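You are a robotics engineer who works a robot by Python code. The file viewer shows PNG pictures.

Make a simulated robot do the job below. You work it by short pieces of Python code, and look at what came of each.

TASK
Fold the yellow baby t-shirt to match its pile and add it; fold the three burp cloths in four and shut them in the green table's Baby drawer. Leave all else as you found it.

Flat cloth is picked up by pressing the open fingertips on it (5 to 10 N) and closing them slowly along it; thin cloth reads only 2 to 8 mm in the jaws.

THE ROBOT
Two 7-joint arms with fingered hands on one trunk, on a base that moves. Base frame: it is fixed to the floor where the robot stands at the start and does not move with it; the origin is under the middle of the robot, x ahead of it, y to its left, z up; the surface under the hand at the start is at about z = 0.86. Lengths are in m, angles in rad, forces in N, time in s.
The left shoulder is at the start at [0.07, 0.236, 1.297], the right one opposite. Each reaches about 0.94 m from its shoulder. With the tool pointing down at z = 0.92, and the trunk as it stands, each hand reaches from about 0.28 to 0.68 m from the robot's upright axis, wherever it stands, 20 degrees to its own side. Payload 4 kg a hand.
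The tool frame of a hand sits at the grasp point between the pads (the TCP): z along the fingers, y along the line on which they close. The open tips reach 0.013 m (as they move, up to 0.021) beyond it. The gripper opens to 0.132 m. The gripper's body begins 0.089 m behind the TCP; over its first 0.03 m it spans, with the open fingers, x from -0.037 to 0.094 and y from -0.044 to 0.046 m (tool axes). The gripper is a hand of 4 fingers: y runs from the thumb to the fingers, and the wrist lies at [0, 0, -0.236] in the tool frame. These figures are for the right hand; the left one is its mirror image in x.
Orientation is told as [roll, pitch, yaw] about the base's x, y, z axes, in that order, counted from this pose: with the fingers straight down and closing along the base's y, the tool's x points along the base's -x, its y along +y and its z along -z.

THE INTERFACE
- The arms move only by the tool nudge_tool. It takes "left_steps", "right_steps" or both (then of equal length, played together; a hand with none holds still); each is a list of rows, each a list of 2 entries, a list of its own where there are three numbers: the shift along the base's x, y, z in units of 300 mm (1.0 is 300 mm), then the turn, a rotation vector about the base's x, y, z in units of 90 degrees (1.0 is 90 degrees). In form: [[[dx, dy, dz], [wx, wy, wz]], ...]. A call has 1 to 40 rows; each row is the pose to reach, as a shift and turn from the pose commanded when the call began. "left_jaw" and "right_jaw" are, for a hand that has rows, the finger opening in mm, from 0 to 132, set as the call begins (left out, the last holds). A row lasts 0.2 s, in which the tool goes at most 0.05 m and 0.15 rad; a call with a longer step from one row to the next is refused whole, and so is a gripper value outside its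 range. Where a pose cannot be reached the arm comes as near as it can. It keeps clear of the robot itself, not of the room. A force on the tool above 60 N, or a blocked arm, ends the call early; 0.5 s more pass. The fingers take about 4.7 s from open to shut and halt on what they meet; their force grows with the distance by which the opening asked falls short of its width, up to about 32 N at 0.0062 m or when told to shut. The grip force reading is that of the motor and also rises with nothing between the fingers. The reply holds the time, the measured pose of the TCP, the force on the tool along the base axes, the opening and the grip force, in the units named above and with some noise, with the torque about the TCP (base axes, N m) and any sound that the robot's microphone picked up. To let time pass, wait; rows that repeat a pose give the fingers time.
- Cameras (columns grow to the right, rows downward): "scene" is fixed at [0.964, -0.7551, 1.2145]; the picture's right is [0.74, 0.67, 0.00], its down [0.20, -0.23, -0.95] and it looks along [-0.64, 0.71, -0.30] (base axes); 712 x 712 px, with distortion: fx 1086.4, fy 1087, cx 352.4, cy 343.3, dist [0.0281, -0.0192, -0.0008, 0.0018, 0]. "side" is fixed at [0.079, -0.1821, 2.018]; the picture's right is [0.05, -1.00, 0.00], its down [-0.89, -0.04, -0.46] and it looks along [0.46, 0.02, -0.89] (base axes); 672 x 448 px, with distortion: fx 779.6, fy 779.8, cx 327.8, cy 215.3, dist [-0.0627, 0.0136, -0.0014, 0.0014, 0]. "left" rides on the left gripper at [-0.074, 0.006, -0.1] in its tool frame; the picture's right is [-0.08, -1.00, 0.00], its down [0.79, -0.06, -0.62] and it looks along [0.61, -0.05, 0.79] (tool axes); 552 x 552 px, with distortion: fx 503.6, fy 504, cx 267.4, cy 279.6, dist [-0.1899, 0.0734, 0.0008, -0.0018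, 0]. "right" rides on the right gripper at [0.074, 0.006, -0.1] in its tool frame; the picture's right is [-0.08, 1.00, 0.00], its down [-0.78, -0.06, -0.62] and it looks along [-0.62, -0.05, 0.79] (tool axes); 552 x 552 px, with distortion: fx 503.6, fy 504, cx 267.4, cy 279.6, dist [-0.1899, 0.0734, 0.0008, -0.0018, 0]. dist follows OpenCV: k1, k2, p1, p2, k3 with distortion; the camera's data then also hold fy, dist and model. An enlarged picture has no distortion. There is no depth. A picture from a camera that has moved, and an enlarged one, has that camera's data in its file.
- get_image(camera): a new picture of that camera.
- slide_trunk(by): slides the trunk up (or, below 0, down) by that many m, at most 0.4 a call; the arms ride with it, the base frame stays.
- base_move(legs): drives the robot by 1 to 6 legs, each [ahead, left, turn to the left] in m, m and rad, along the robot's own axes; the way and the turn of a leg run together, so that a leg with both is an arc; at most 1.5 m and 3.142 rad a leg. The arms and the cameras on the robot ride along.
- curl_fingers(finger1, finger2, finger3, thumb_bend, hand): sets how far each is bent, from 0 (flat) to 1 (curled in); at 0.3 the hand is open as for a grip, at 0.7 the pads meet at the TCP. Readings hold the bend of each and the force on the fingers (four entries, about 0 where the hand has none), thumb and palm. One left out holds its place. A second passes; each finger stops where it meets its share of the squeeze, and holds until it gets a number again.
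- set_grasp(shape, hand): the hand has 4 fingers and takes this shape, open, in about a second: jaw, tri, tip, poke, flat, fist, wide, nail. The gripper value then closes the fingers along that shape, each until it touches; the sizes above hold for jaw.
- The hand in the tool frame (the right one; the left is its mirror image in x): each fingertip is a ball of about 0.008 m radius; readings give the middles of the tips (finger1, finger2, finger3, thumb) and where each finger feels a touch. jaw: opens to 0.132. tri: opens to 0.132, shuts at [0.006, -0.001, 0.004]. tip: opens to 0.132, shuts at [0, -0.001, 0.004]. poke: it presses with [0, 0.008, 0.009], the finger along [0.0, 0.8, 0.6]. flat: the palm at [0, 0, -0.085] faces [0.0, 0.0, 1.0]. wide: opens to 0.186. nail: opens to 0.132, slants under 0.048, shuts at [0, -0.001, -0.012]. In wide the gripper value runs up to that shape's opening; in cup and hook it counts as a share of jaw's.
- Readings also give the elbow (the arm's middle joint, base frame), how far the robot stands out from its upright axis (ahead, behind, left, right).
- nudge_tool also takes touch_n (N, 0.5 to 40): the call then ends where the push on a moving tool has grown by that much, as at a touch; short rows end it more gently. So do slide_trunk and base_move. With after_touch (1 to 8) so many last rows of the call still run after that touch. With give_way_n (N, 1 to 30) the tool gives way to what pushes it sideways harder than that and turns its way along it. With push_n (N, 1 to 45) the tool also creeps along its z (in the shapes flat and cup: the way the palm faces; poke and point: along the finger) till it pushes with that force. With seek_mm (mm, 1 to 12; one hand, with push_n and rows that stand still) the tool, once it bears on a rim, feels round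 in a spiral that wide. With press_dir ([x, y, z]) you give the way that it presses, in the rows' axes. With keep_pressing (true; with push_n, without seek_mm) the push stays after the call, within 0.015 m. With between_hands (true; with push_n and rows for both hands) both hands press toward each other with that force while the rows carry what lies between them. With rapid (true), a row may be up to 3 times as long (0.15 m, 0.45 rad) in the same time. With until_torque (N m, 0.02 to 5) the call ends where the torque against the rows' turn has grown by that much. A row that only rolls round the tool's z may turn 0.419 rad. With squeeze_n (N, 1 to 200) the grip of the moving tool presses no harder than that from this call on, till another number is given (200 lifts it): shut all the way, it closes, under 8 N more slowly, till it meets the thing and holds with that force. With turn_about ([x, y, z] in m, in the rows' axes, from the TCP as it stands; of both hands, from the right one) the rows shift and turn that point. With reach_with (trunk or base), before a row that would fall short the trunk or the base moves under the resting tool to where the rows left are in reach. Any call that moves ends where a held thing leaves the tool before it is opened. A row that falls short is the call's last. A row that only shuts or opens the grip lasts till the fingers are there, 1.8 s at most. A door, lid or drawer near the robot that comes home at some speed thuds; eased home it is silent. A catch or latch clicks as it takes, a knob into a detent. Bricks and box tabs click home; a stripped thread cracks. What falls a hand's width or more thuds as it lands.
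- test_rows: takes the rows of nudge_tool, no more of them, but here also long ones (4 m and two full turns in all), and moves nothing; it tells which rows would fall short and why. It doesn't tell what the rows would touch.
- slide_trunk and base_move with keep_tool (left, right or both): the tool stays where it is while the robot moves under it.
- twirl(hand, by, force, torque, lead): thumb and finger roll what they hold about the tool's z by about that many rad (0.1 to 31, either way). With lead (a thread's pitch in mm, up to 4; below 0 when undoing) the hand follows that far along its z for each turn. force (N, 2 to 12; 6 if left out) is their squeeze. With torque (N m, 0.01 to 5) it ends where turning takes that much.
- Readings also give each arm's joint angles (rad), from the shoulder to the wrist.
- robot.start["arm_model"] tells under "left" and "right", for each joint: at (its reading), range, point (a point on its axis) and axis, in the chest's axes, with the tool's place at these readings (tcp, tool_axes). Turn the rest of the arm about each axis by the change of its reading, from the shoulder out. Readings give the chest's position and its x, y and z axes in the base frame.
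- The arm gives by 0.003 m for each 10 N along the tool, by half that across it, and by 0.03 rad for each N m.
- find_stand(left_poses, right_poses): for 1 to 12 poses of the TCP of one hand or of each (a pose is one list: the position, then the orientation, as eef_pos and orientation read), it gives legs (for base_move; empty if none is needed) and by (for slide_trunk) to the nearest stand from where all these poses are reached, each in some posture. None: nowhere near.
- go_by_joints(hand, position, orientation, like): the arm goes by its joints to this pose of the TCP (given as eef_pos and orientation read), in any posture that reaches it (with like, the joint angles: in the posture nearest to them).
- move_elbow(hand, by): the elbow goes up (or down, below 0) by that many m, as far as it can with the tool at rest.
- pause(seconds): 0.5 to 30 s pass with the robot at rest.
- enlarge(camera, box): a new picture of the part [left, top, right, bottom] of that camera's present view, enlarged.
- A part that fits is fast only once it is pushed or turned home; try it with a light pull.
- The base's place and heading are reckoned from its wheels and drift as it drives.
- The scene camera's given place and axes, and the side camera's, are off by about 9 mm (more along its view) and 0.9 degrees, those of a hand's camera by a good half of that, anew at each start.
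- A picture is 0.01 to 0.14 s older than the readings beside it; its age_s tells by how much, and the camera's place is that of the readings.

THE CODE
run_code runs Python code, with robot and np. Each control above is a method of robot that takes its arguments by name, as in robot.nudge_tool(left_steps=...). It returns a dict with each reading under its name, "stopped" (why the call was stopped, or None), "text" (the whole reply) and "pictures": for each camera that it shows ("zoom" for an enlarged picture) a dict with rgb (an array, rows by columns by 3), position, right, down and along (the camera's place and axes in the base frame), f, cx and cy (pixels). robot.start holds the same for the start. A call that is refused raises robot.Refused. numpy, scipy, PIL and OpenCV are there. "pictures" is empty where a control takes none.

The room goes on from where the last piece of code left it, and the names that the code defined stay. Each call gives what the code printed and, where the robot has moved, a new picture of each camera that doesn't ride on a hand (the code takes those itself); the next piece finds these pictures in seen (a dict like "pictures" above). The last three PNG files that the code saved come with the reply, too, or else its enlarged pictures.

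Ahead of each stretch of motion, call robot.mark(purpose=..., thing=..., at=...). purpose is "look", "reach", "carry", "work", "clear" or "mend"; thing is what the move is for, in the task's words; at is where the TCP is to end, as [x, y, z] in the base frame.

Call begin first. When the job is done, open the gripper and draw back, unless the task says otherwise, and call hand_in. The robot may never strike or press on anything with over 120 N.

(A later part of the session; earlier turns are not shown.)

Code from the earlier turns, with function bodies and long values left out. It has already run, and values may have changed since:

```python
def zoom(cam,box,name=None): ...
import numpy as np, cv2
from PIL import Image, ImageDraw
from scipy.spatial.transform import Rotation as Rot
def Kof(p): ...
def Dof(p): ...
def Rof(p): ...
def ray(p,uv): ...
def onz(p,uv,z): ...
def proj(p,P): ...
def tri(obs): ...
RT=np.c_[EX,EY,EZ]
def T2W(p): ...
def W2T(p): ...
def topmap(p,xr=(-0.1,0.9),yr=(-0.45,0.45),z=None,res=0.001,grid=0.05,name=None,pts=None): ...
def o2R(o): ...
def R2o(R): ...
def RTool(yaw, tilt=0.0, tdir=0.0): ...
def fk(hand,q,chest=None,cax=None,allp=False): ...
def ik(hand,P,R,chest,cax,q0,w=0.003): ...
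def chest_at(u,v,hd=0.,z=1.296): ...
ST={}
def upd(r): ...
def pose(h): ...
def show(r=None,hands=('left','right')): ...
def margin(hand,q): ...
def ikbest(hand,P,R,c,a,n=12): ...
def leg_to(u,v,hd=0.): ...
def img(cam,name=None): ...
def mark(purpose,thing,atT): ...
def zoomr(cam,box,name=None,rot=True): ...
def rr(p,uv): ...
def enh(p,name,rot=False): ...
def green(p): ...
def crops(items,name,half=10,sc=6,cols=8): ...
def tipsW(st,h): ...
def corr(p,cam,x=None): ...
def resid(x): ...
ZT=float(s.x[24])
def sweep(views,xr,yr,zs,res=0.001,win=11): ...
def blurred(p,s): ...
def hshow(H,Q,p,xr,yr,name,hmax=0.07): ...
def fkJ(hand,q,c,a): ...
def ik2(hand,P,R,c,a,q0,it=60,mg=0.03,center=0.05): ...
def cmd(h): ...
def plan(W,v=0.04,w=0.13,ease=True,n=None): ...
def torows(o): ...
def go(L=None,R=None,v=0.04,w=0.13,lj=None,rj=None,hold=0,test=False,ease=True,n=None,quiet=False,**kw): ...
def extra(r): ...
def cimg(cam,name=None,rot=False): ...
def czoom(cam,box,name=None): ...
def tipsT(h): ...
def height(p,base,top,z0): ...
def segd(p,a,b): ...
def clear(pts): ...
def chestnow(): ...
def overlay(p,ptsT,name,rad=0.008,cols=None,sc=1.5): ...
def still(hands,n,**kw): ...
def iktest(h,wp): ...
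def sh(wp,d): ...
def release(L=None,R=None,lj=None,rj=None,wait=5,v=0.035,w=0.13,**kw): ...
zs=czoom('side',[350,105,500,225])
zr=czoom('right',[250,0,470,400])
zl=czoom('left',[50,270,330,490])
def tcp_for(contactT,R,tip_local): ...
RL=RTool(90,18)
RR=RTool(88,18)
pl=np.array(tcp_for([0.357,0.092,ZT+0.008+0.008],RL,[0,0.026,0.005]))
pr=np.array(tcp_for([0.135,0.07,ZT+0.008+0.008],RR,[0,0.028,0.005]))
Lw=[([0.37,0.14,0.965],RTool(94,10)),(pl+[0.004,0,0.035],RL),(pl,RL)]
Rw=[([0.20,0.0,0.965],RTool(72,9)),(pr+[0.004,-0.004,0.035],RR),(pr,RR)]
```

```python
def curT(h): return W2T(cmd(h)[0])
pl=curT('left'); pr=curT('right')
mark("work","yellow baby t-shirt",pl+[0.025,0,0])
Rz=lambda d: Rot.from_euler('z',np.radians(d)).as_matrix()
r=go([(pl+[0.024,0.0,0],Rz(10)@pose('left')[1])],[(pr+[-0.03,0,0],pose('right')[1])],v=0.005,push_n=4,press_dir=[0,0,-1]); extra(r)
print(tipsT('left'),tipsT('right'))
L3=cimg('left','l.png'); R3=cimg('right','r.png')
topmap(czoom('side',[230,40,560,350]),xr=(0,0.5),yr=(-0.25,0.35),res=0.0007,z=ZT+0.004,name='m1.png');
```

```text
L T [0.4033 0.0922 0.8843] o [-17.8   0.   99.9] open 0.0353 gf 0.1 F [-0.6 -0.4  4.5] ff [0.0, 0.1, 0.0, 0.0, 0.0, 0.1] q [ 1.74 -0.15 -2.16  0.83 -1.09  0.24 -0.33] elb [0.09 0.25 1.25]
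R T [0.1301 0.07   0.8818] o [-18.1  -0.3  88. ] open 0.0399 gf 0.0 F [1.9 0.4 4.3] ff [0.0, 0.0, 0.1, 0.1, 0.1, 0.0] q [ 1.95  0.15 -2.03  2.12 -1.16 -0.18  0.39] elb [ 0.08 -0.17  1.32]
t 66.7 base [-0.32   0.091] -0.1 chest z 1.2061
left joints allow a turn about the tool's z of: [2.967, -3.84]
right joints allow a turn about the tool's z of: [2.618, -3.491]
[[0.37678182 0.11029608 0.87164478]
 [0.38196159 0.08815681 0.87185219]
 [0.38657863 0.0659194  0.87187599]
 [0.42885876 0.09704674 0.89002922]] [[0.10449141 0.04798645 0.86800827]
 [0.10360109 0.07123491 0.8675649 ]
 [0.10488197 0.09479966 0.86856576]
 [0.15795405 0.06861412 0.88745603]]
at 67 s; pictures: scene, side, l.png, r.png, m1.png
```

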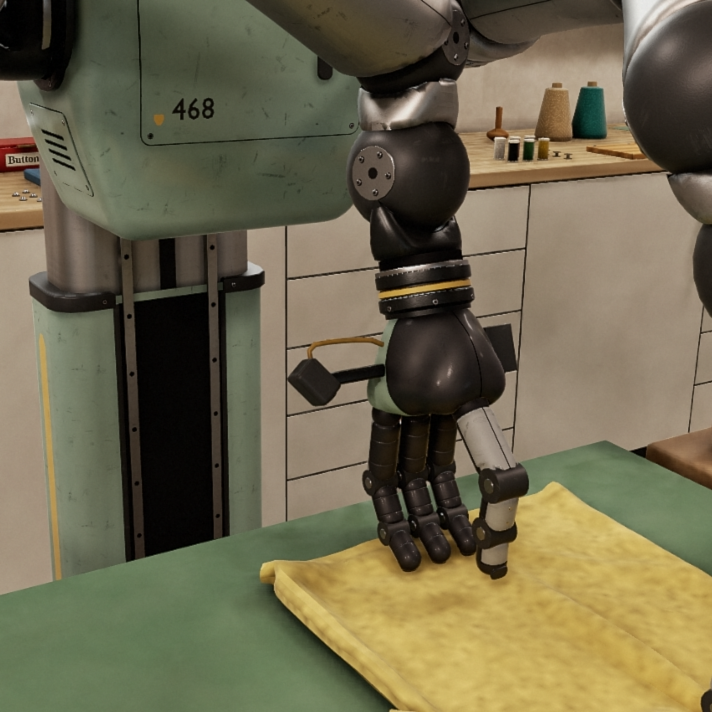

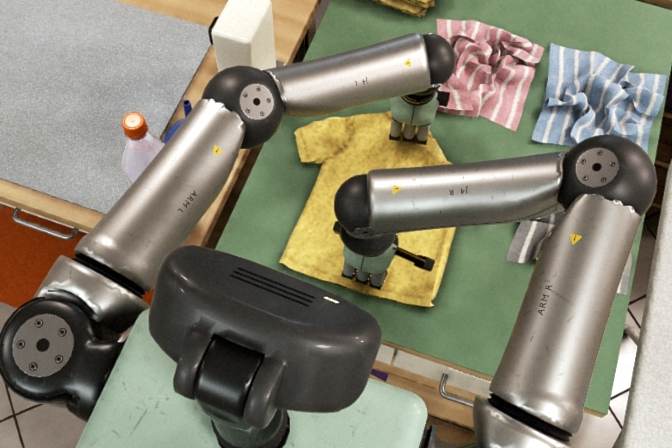

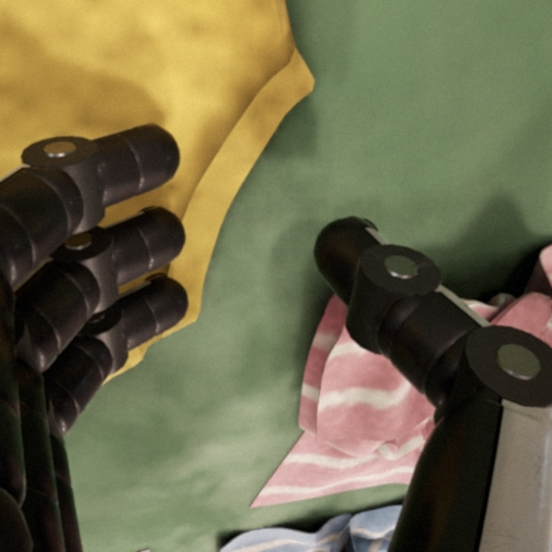

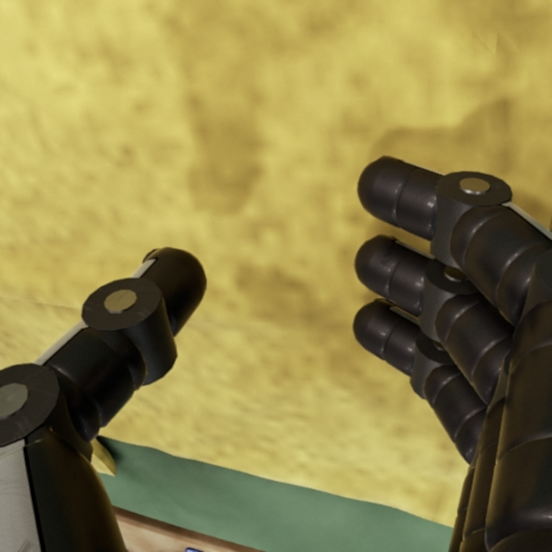

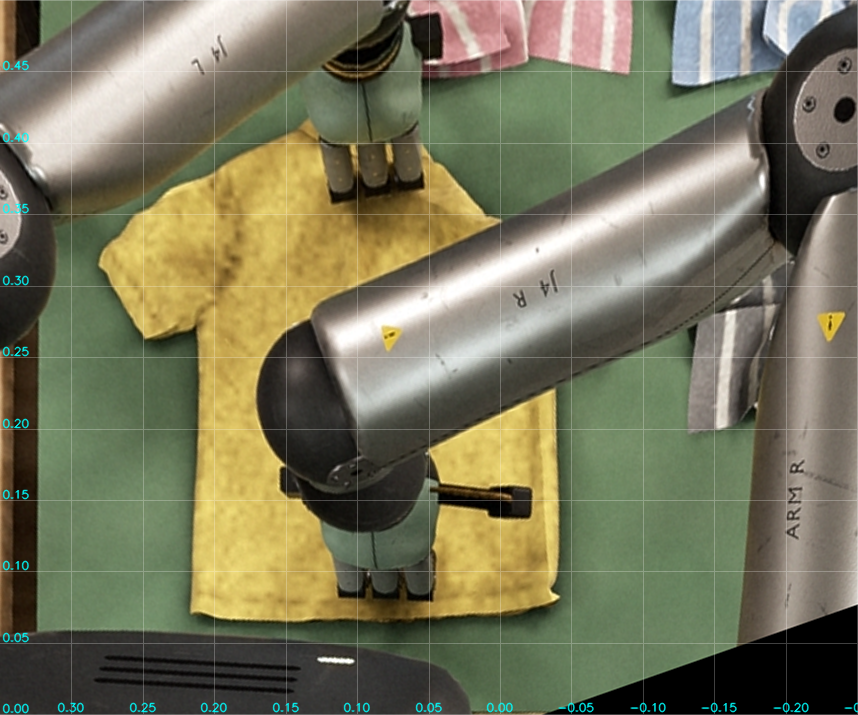

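```python
pl=W2T(pose('left')[0]); pr=W2T(pose('right')[0])
mark("reach","yellow baby t-shirt",[0.28,-0.10,0.97])
Lw=[(pl+[-0.003,0,0.04],RTool(100,16)),([0.33,0.15,0.99],RTool(120,8)),([0.16,0.13,1.0],RTool(160,0))]
Rw=[(pr+[0,0,0.04],RTool(86,16)),([0.18,-0.05,0.98],RTool(58,8)),([0.28,-0.10,0.97],RTool(30,0))]
r=go(Lw,Rw,v=0.04)
R3=cimg('right','r.png')
topmap(czoom('side',[230,40,560,350]),xr=(0,0.5),yr=(-0.25,0.35),res=0.0007,z=ZT+0.004,name='m1.png');
```

```text
L T [0.1599 0.1294 0.9998] o [-2.000e-01 -1.000e-01  1.605e+02] open 0.035 gf 0.1 F [ 0.7  0.1 -0.6] ff [0.1, 0.0, 0.0, 0.0, 0.1, 0.0] q [ 2.14  0.27 -1.95  1.85 -1.22  0.47  1.22] elb [0.04 0.39 1.38]
R T [ 0.281  -0.0998  0.969 ] o [ 0.1 -0.2 30.1] open 0.0399 gf 0.0 F [ 0.2 -0.2  0.2] ff [0.1, 0.0, 0.1, 0.0, 0.0, 0.1] q [ 2.04  0.45 -2.12  1.49 -1.27  0.44  0.47] elb [ 0.05 -0.27  1.34]
t 69.9 base [-0.32   0.091] -0.1 chest z 1.206
at 70 s; pictures: scene, side, r.png, m1.png
```

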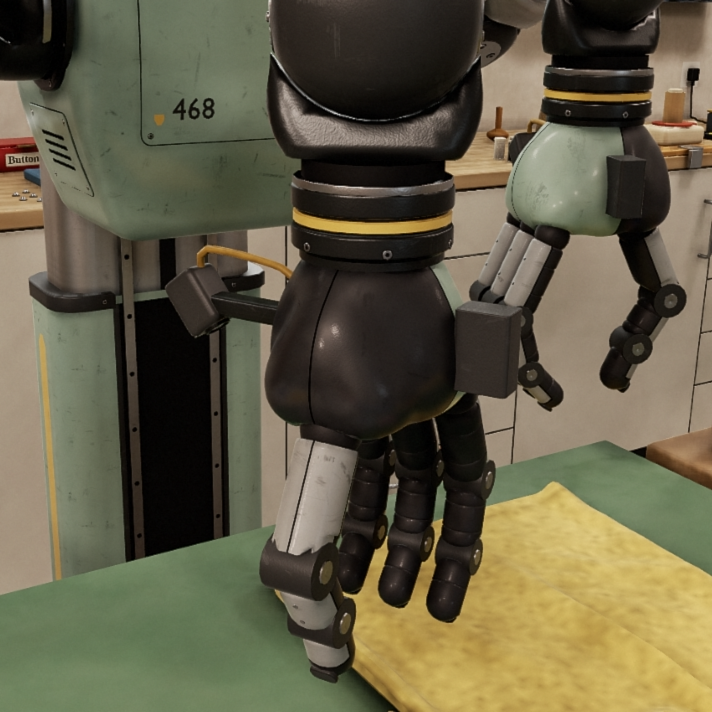

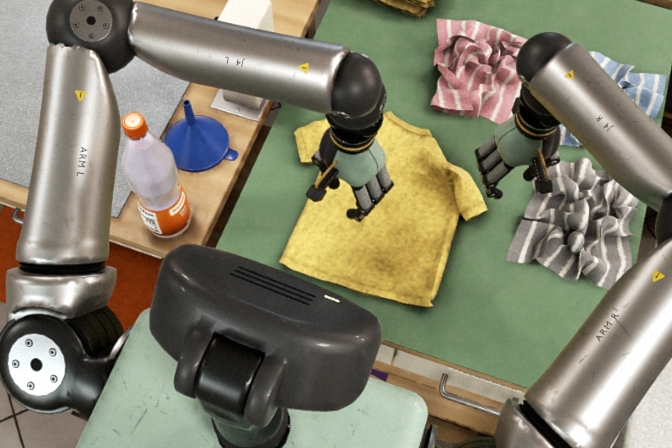

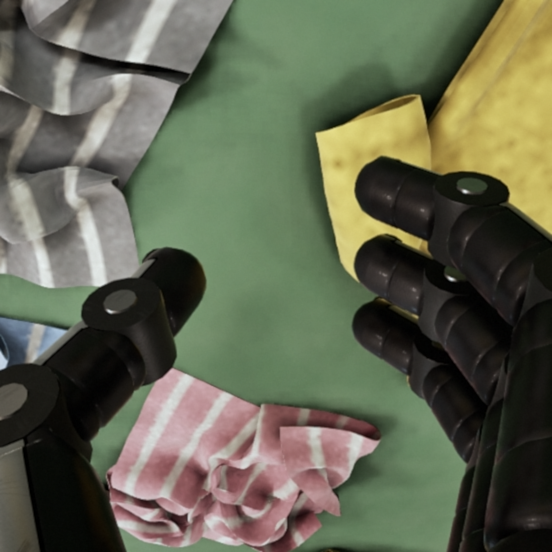

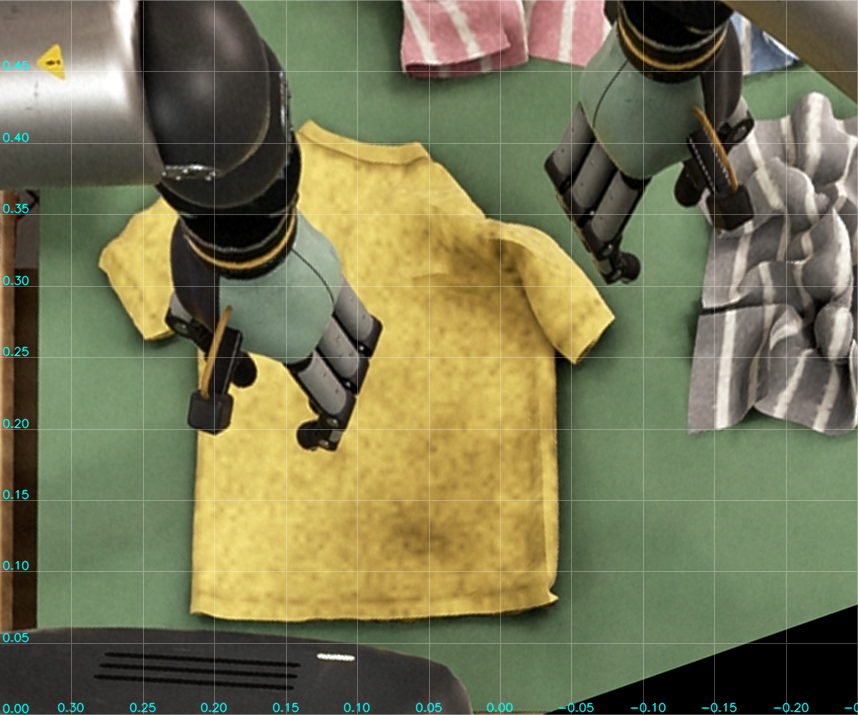

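```python
r=upd(robot.set_grasp(shape='tip',hand='left')); show(r,['left']); print(ST['left_fingertips'],ST['left_bend'])
zr=czoom('right',[300,70,460,230]); enh(zr,'z1.png')
zs=czoom('side',[400,260,470,320]); enh(zs,'z2.png')
L3=cimg('left','l.png')
```

```text
L T [0.16   0.1293 0.9996] o [ -0.2  -0.2 160.4] open 0.132 gf 0.1 F [ 0.4  0.2 -0.3] ff [0.0, 0.1, 0.1, 0.0, 0.1, 0.1] q [ 2.14  0.26 -1.95  1.84 -1.22  0.47  1.21] elb [0.04 0.39 1.38]
t 70.8 base [-0.32   0.091] -0.1 chest z 1.206
[[-0.0236, 0.0942, -0.0059], [0.0, 0.0723, 0.0063], [0.0233, 0.0947, -0.0063], [-0.0001, -0.0733, 0.0051]] [0.1, 0.31, 0.09, 0.31]
at 71 s; pictures: scene, side, z1.png, z2.png, l.png
```

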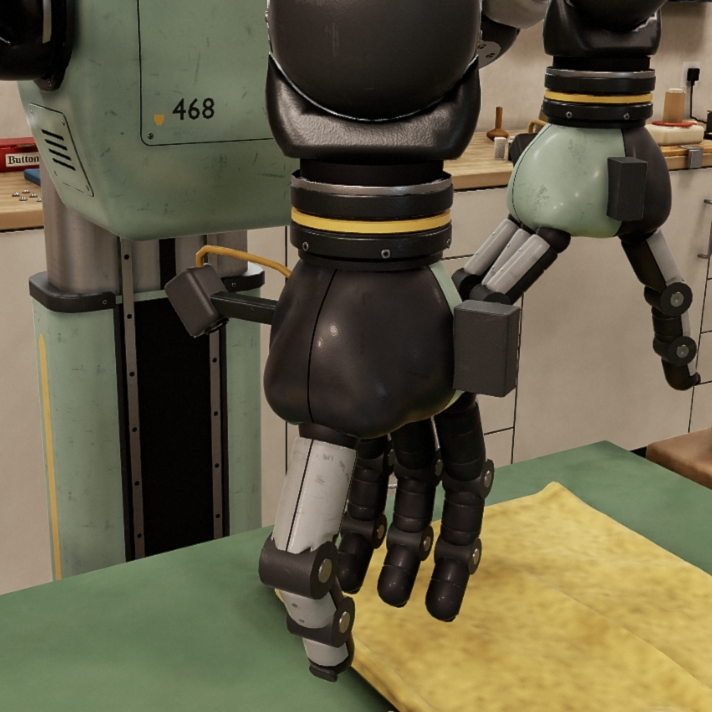

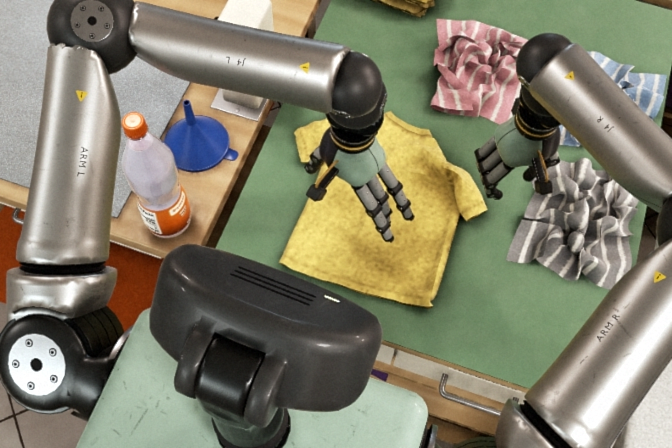

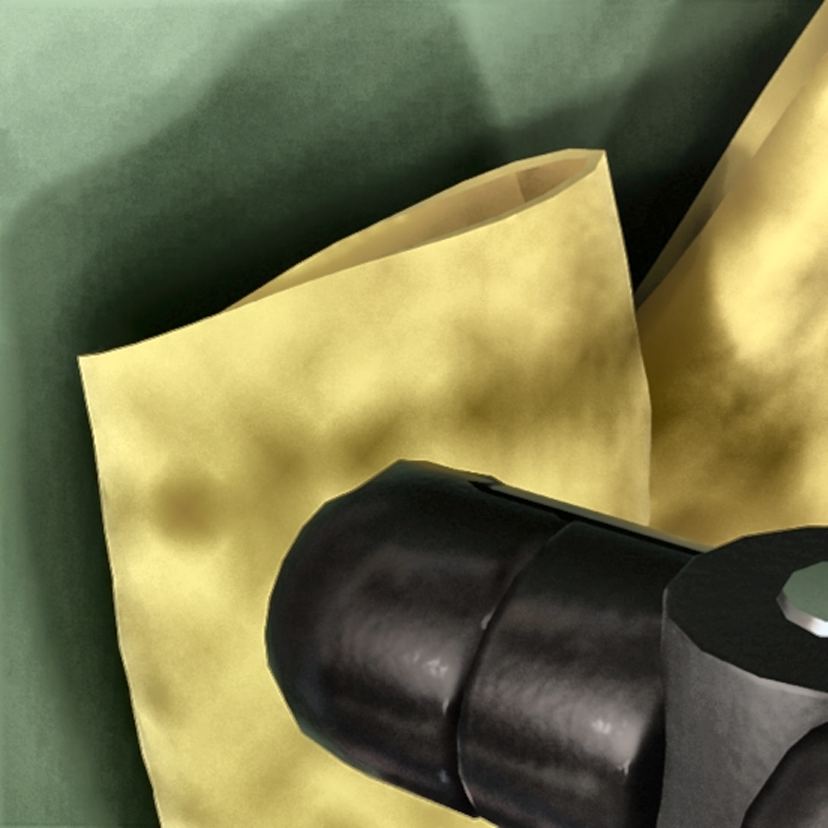

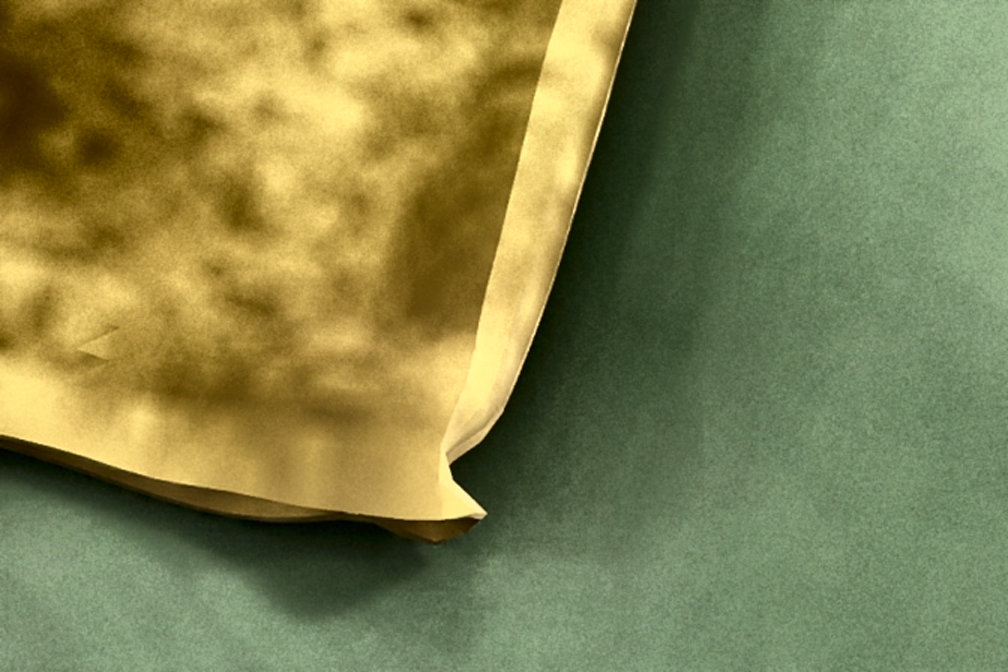

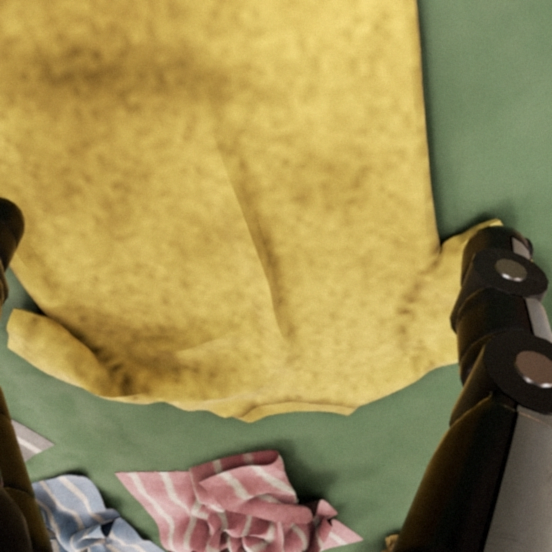

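```python
zs=czoom('side',[440,150,510,230],'z1.png')
zr2=czoom('right',[300,70,460,230])
print(W2T(onz(zr2,[[80/1.5,357/1.5],[605/1.5,151/1.5]],ZT+0.01)))
S=cimg('side')
for a,b in (((487,209.5),(80/1.5,357/1.5)),((467,220.5),(605/1.5,151/1.5))):
    X,res=tri([(S,a),(zr2,b)]); print(np.round(W2T(X),4),np.round(res,4))
crops([(S,(487,209.5),'a'),(S,(467,220.5),'b')],'c.png',cols=2)
topmap(czoom('side',[380,110,510,320]),xr=(0.04,0.42),yr=(-0.13,0.12),res=0.0004,z=ZT+0.008,name='m1.png',grid=0.02);
```

```text
[[ 0.2752754  -0.08081237  0.86743075]
 [ 0.24097913 -0.0499791   0.86743075]]
[ 0.2764 -0.0798  0.8637] [0. 0.]
[ 0.2399 -0.0528  0.8737] [0.0003 0.0003]
at 71 s; pictures: z1.png, c.png, m1.png
```

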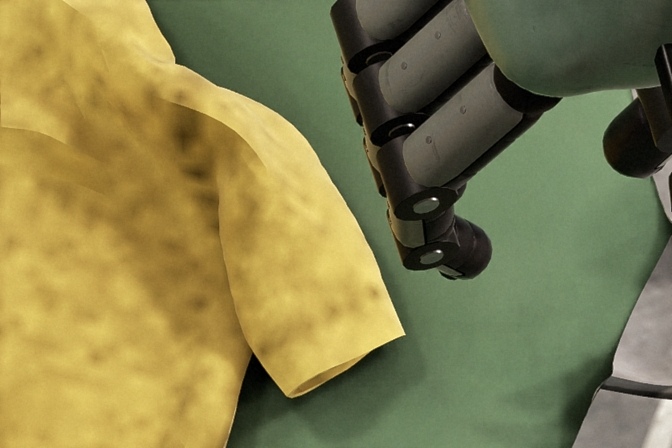

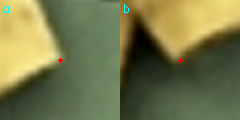

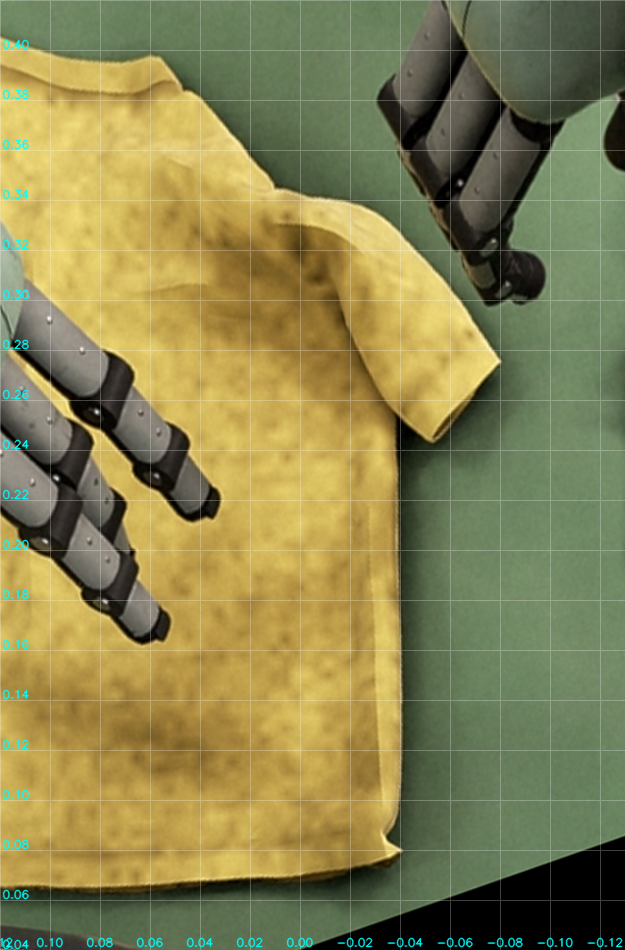

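```python
mark("reach","yellow baby t-shirt",[0.092,-0.043,0.875])
Lw=[([0.11,0.0,0.965],RTool(175)),([0.092,-0.043,0.91],RTool(180))]
Rw=[([0.29,-0.078,0.94],RTool(34)),([0.2955,-0.069,0.91],RTool(36))]
iktest('left',Lw); go(Lw,Rw,test=True)
r=go(Lw,Rw,lj=30,rj=30,n=17)
print(ST['left_fingertips'])
def aim(h,name,dz=0.011):
    p=cimg(h); tp=tipsT(h); td=tp.copy(); td[:,2]=ZT+dz
    overlay(p,np.vstack([tp,td]),name,cols=[(0,255,255)]*4+[(255,0,0)]*4); return p
L3=aim('left','l.png'); R3=aim('right','r.png')
```

```text
l [0.11  0.    0.965] err 0.0 0.0 [ 2.08 -0.07 -1.9   1.71 -1.14  0.45  1.71] mg 0.33 elb [0.06 0.27 1.36] clr 0.191
l [ 0.092 -0.043  0.91 ] err 0.0 0.0 [ 1.94 -0.2  -1.89  1.61 -1.16  0.34  1.82] mg 0.2 elb [0.07 0.23 1.32] clr 0.182
7 rows: every row is in reach
left fingertips at the last pose, as now bent (base frame): [[0.486, -0.421, 0.917], [0.515, -0.407, 0.905], [0.531, -0.435, 0.918], [0.557, -0.267, 0.906]]
right fingertips at the last pose, as now bent (base frame): [[0.692, -0.402, 0.906], [0.714, -0.395, 0.906], [0.735, -0.387, 0.905], [0.732, -0.448, 0.907]]
L T [ 0.0918 -0.0427  0.9111] o [-2.000e-01  1.000e-01  1.796e+02] open 0.0297 gf 0.1 F [ 0.3  0.4 -0.1] ff [0.0, 0.0, 0.1, 0.1, 0.1, 0.0] q [ 1.92 -0.19 -1.87  1.63 -1.19  0.32  1.82] elb [0.07 0.23 1.31]
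R T [ 0.2952 -0.0692  0.9106] o [ 0.3  0.  35.8] open 0.03 gf 0.1 F [0.3 0.1 0.1] ff [0.0, 0.0, 0.1, 0.0, 0.1, 0.0] q [ 1.92  0.35 -2.14  1.39 -1.19  0.4   0.4 ] elb [ 0.07 -0.24  1.3 ]
t 75.3 base [-0.32   0.091] -0.1 chest z 1.2058
[[-0.0236, 0.1004, -0.0109], [0.0003, 0.0222, 0.0051], [0.0234, 0.0992, -0.0087], [-0.0006, -0.0245, 0.0038]]
at 75 s; pictures: scene, side, l.png, r.png
```

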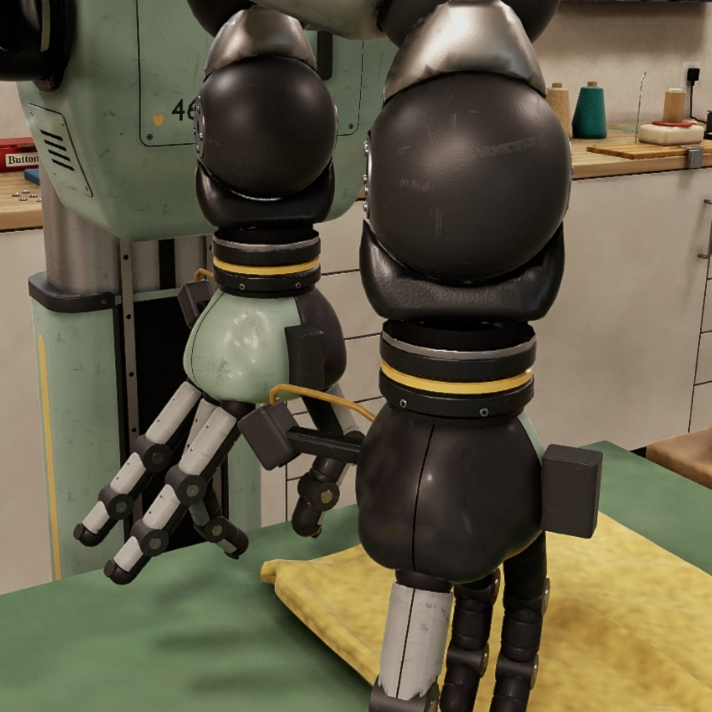

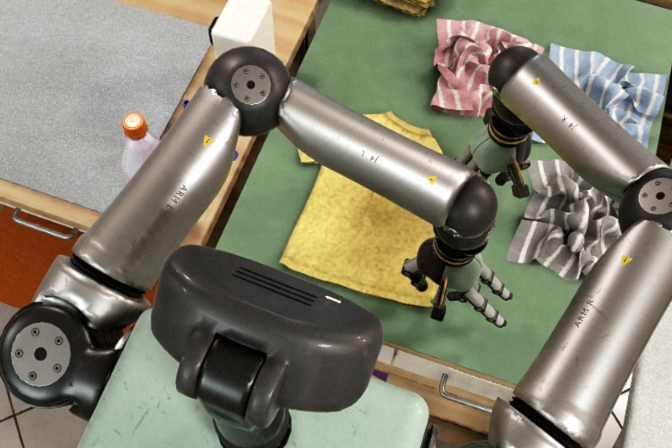

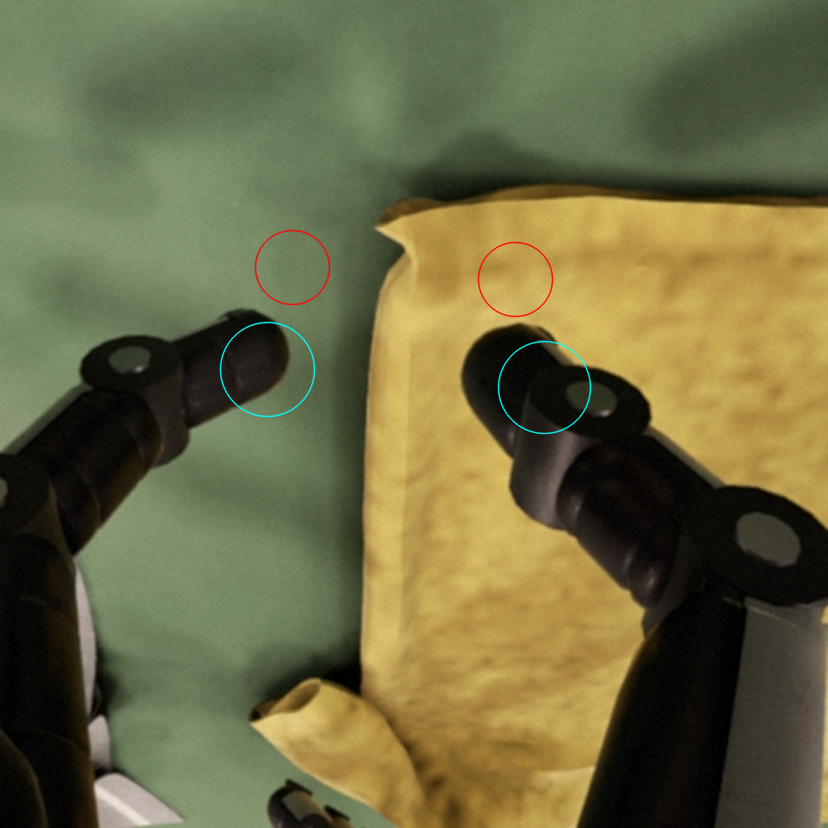

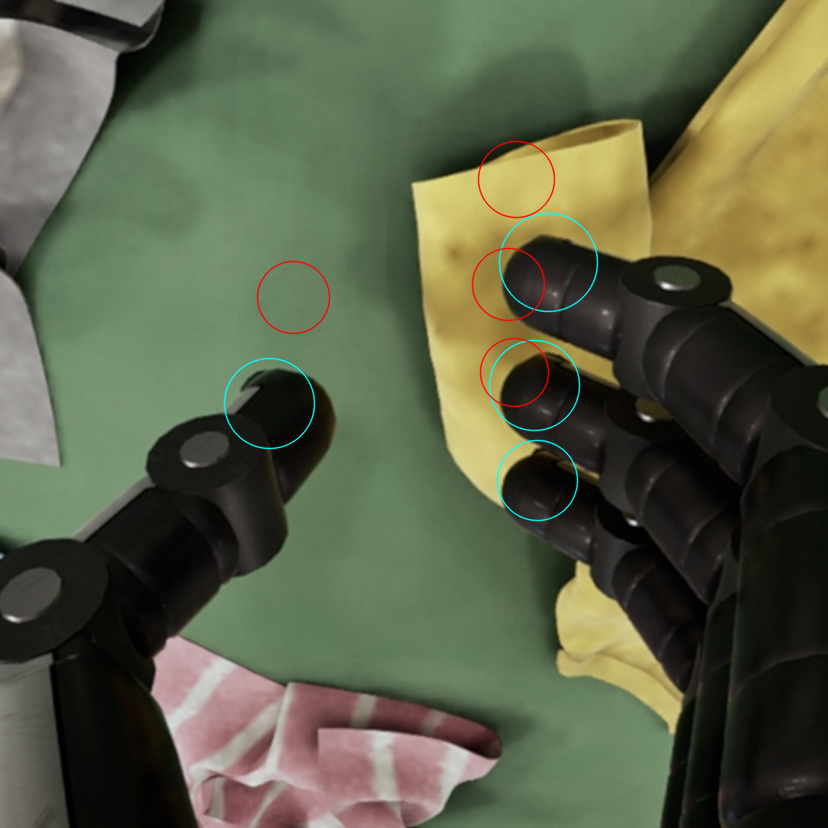

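```python
r=go([([0.092,-0.045,0.879],RTool(180))],[([0.295,-0.068,0.879],RTool(36))],v=0.02,quiet=True)
r=still(['left','right'],4,push_n=5)
L3=cimg('left'); R3=cimg('right')
r=still(['left','right'],6,push_n=5,left_jaw=0,right_jaw=0,squeeze_n=10)
print(ST['left_fingertips'],ST['right_fingertips'])
L4=cimg('left'); R4=cimg('right')
def mosaic(ps,name,cols=2):
    t=[p['rgb'] if isinstance(p,dict) else p for p in ps]
    while len(t)%cols: t.append(t[0]*0)
    Image.fromarray(np.vstack([np.hstack(t[i:i+cols]) for i in range(0,len(t),cols)])).save(name)
mosaic([L3,R3,L4,R4],'h.png')
```

```text
L T [ 0.0926 -0.0446  0.8767] o [ 1.000e-01  2.000e-01 -1.798e+02] open 0.0297 gf 0.0 F [0.2 1.4 4.5] ff [0.0, 0.1, 0.0, 0.0, 0.0, 0.0] q [ 1.86 -0.21 -1.92  1.6  -1.16  0.26  1.82] elb [0.07 0.23 1.29]
R T [ 0.2948 -0.0683  0.8751] o [-0.1  0.2 35.8] open 0.03 gf 0.1 F [0.  0.3 2.9] ff [0.0, 0.0, 0.0, 0.0, 0.1, 0.0] q [ 1.86  0.34 -2.15  1.37 -1.15  0.35  0.4 ] elb [ 0.08 -0.24  1.28]
t 77.5 base [-0.32   0.091] -0.1 chest z 1.2059
left joints allow a turn about the tool's z of: [2.094, -1.222]
right joints allow a turn about the tool's z of: [2.618, -3.665]
L T [ 0.093  -0.044   0.8774] o [ 2.000e-01  1.000e-01 -1.798e+02] open 0.0 gf 10.1 F [-0.1  1.3  5.3] ff [0.1, 0.1, 0.0, 0.0, 0.0, 0.1] q [ 1.86 -0.21 -1.91  1.6  -1.16  0.26  1.82] elb [0.07 0.23 1.29]
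R T [ 0.2952 -0.0687  0.8762] o [-0.3  0.2 35.8] open 0.0 gf 9.4 F [ 0.9 -0.7  3.8] ff [0.0, 0.1, 0.0, 0.0, 0.0, 0.0] q [ 1.86  0.34 -2.15  1.37 -1.16  0.35  0.4 ] elb [ 0.08 -0.24  1.28]
t 80.7 base [-0.32   0.091] -0.1 chest z 1.2058
left joints allow a turn about the tool's z of: [2.269, -1.222]
right joints allow a turn about the tool's z of: [2.618, -3.665]
[[-0.0231, 0.0859, 0.0008], [0.0001, 0.0043, 0.0062], [0.0228, 0.0781, 0.0039], [0.0001, -0.0123, 0.0046]] [[0.0226, -0.0034, 0.0035], [0.0003, 0.0101, 0.0077], [-0.0236, -0.0049, 0.0027], [-0.0001, -0.0041, 0.0046]]
at 81 s; pictures: scene, side, h.png
```

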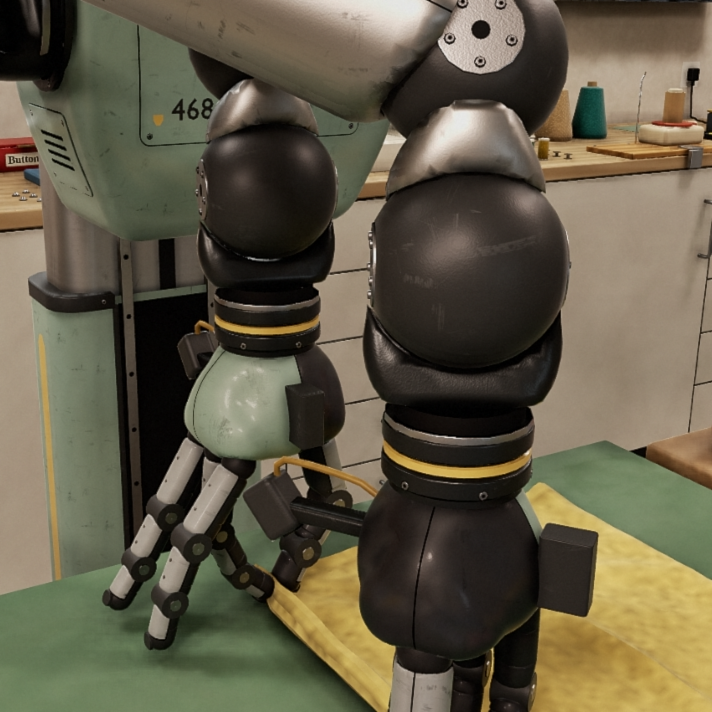

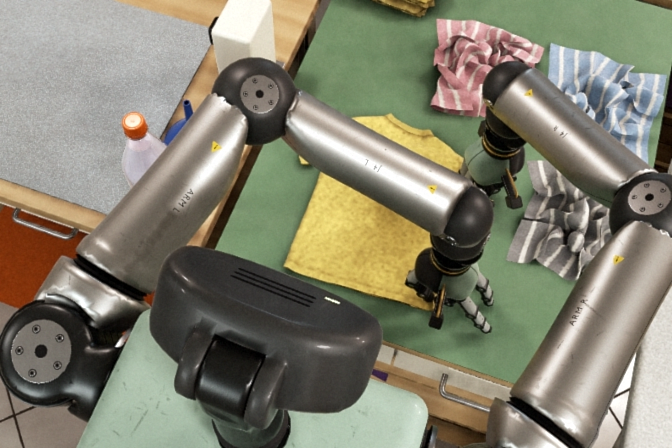

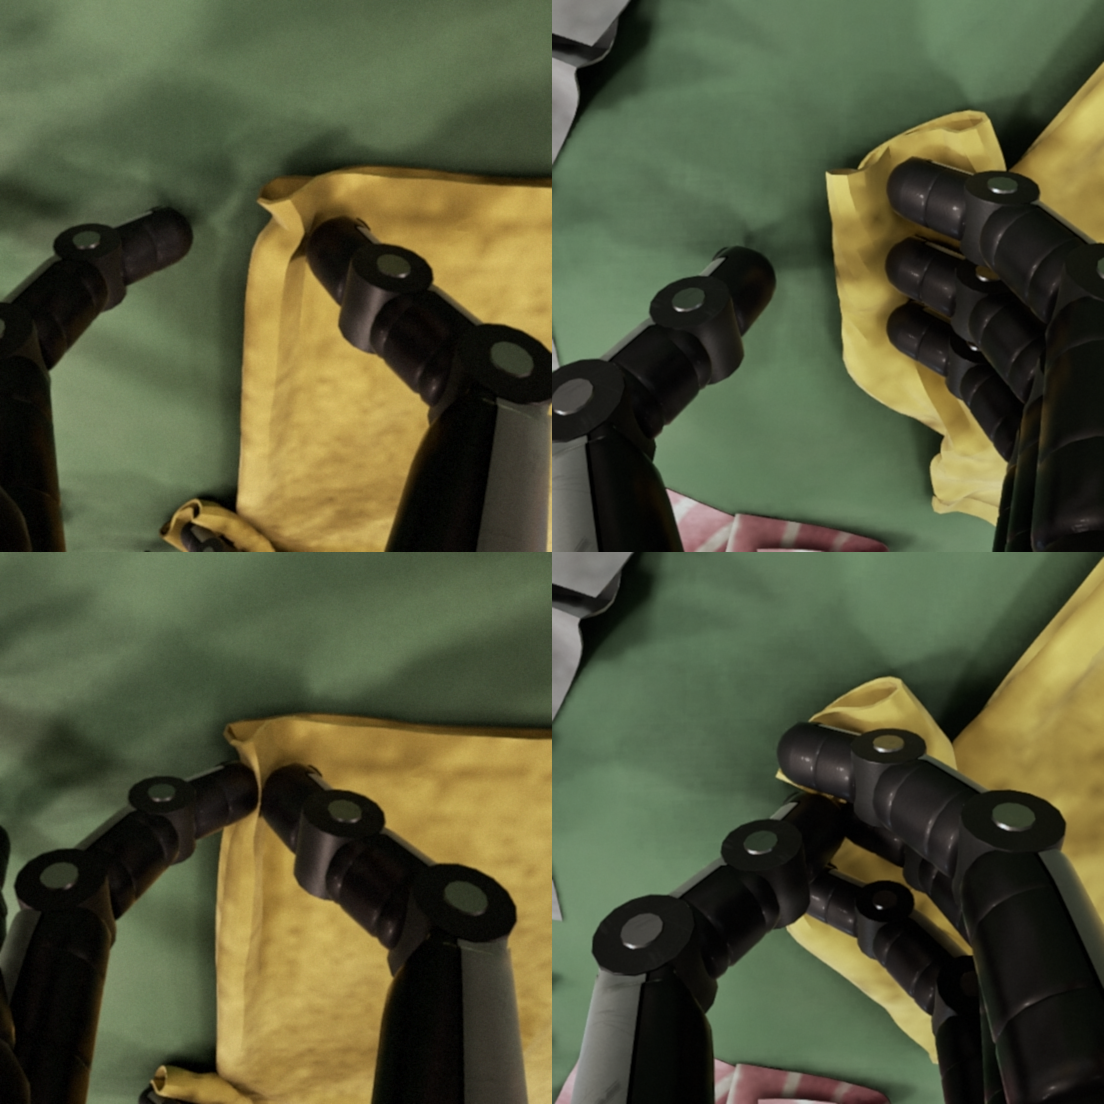

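```python
mark("work","yellow baby t-shirt",[0.318,-0.088,0.90])
r=go([([0.093,-0.043,0.885],RTool(180)),([0.093,-0.04,0.892],RTool(180))],[([0.30,-0.074,0.892],RTool(38)),([0.318,-0.088,0.90],RTool(45))],v=0.012); extra(r)
L4=cimg('left'); R4=cimg('right'); mosaic([L4,R4],'h.png')
topmap(czoom('side',[230,40,560,350]),xr=(0,0.5),yr=(-0.25,0.35),res=0.0007,z=ZT+0.004,name='m1.png');
```

```text
L T [ 0.0926 -0.0408  0.8924] o [ 2.000e-01  1.000e-01 -1.798e+02] open 0.0 gf 10.4 F [0.4 0.2 0.1] ff [0.0, 0.0, 0.0, 0.0, 0.0, 0.1] q [ 1.88 -0.19 -1.89  1.62 -1.18  0.28  1.82] elb [0.07 0.23 1.3 ]
R T [ 0.3184 -0.0872  0.8994] o [-0.  -0.2 45.1] open 0.0 gf 2.4 F [-0.   0.1  0.1] ff [0.0, 0.1, 0.1, 0.0, 0.1, 0.0] q [ 1.9   0.33 -2.19  1.29 -1.16  0.43  0.17] elb [ 0.08 -0.23  1.3 ]
t 82.4 base [-0.32   0.091] -0.1 chest z 1.2058
left joints allow a turn about the tool's z of: [2.443, -1.222]
right joints allow a turn about the tool's z of: [2.967, -3.316]
at 83 s; pictures: scene, side, h.png, m1.png
```

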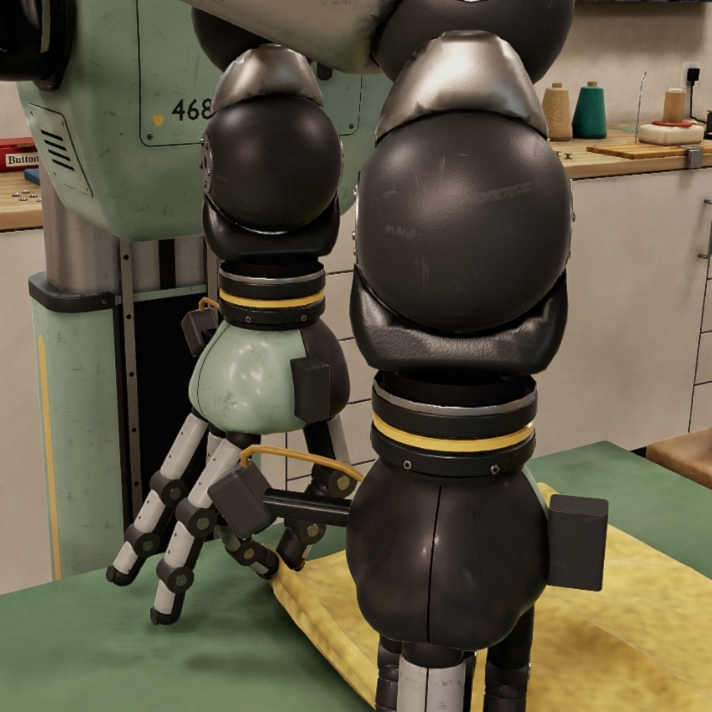

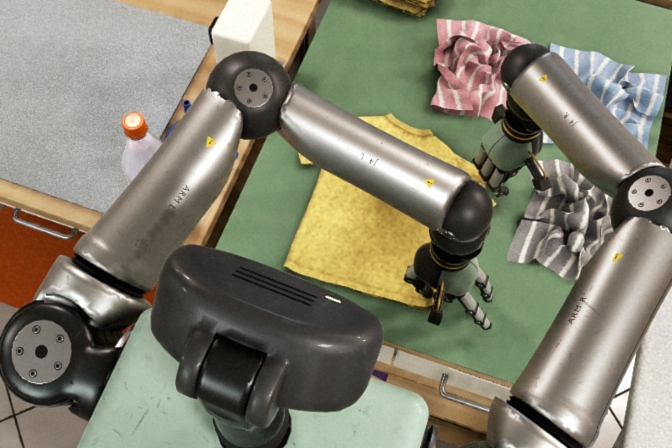

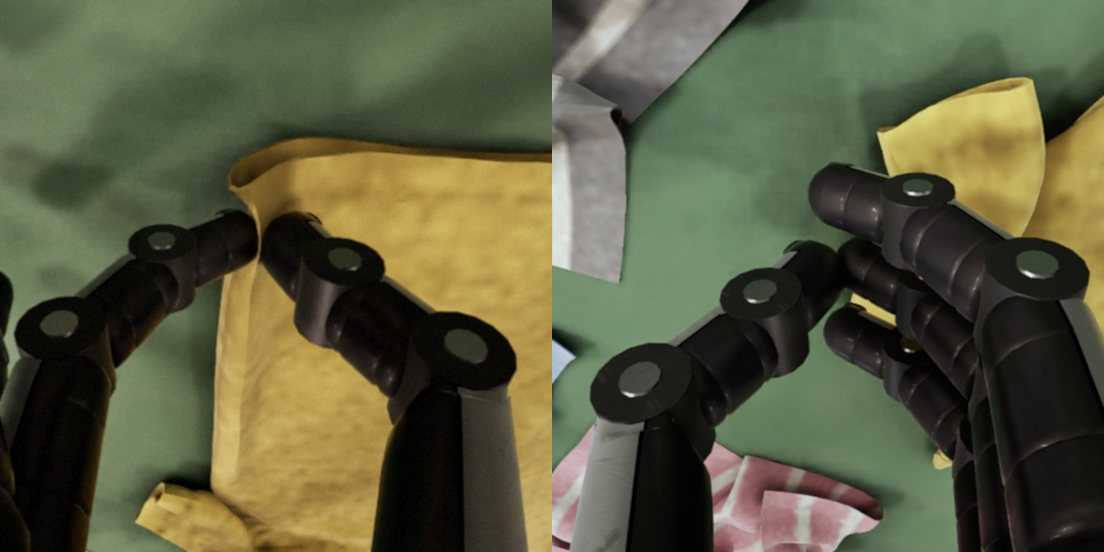

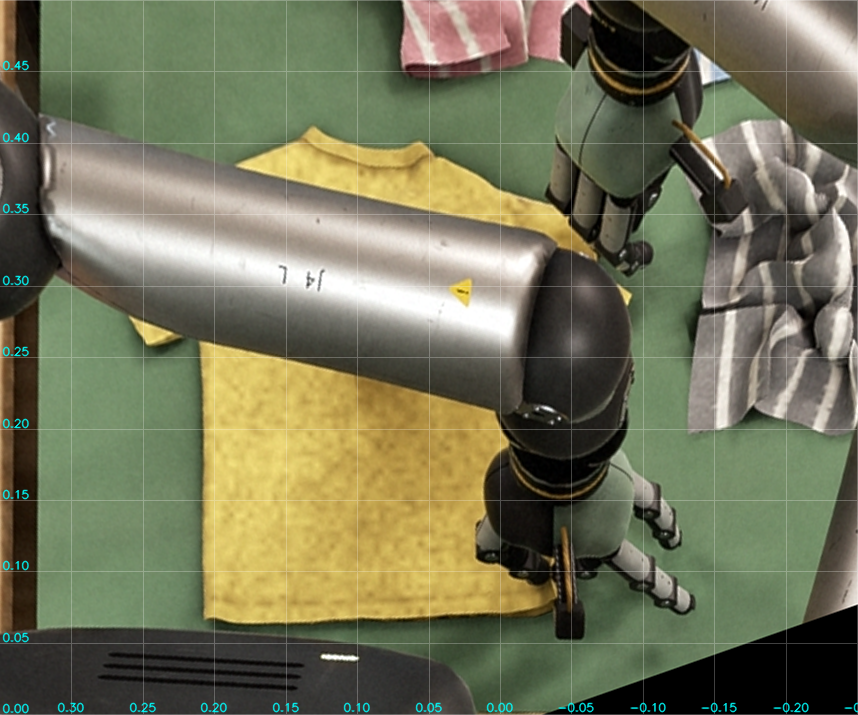

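```python
print(np.round(W2T(onz(R4,[[325,132],[478,79],[301,292]],ZT+0.008)),4))
def RTx(yaw,roll,tilt=0.,tdir=0.):
    # roll>0 lowers the thumb, roll<0 lowers the fingers
    return RTool(yaw,tilt,tdir)@Rot.from_euler('x',np.radians(-roll)).as_matrix()
Rr=RTx(42,6); print((Rr@np.array([[0,0.027,0.005],[0,-0.029,0.003]]).T).T)
mark("mend","yellow baby t-shirt",[0.306,-0.074,0.875])
r=go(R=[([0.308,-0.076,0.905],Rr)],rj=38,n=8)
R3=aim('right','r.png')
```

```text
[[ 0.2903 -0.0915  0.8654]
 [ 0.2503 -0.0708  0.8654]
 [ 0.338  -0.0569  0.8654]]
[[-0.01169881  0.02474902 -0.00215034]
 [ 0.01219147 -0.02579126 -0.00601489]]
R T [ 0.308  -0.0766  0.9044] o [ 5.8  0.1 42.3] open 0.0383 gf 0.1 F [0.1 0.  0.1] ff [0.0, 0.1, 0.1, 0.0, 0.0, 0.0] q [ 1.88  0.34 -2.16  1.25 -1.18  0.53  0.18] elb [ 0.08 -0.23  1.29]
t 85.2 base [-0.32   0.091] -0.1 chest z 1.2058
at 85 s; pictures: scene, side, r.png
```

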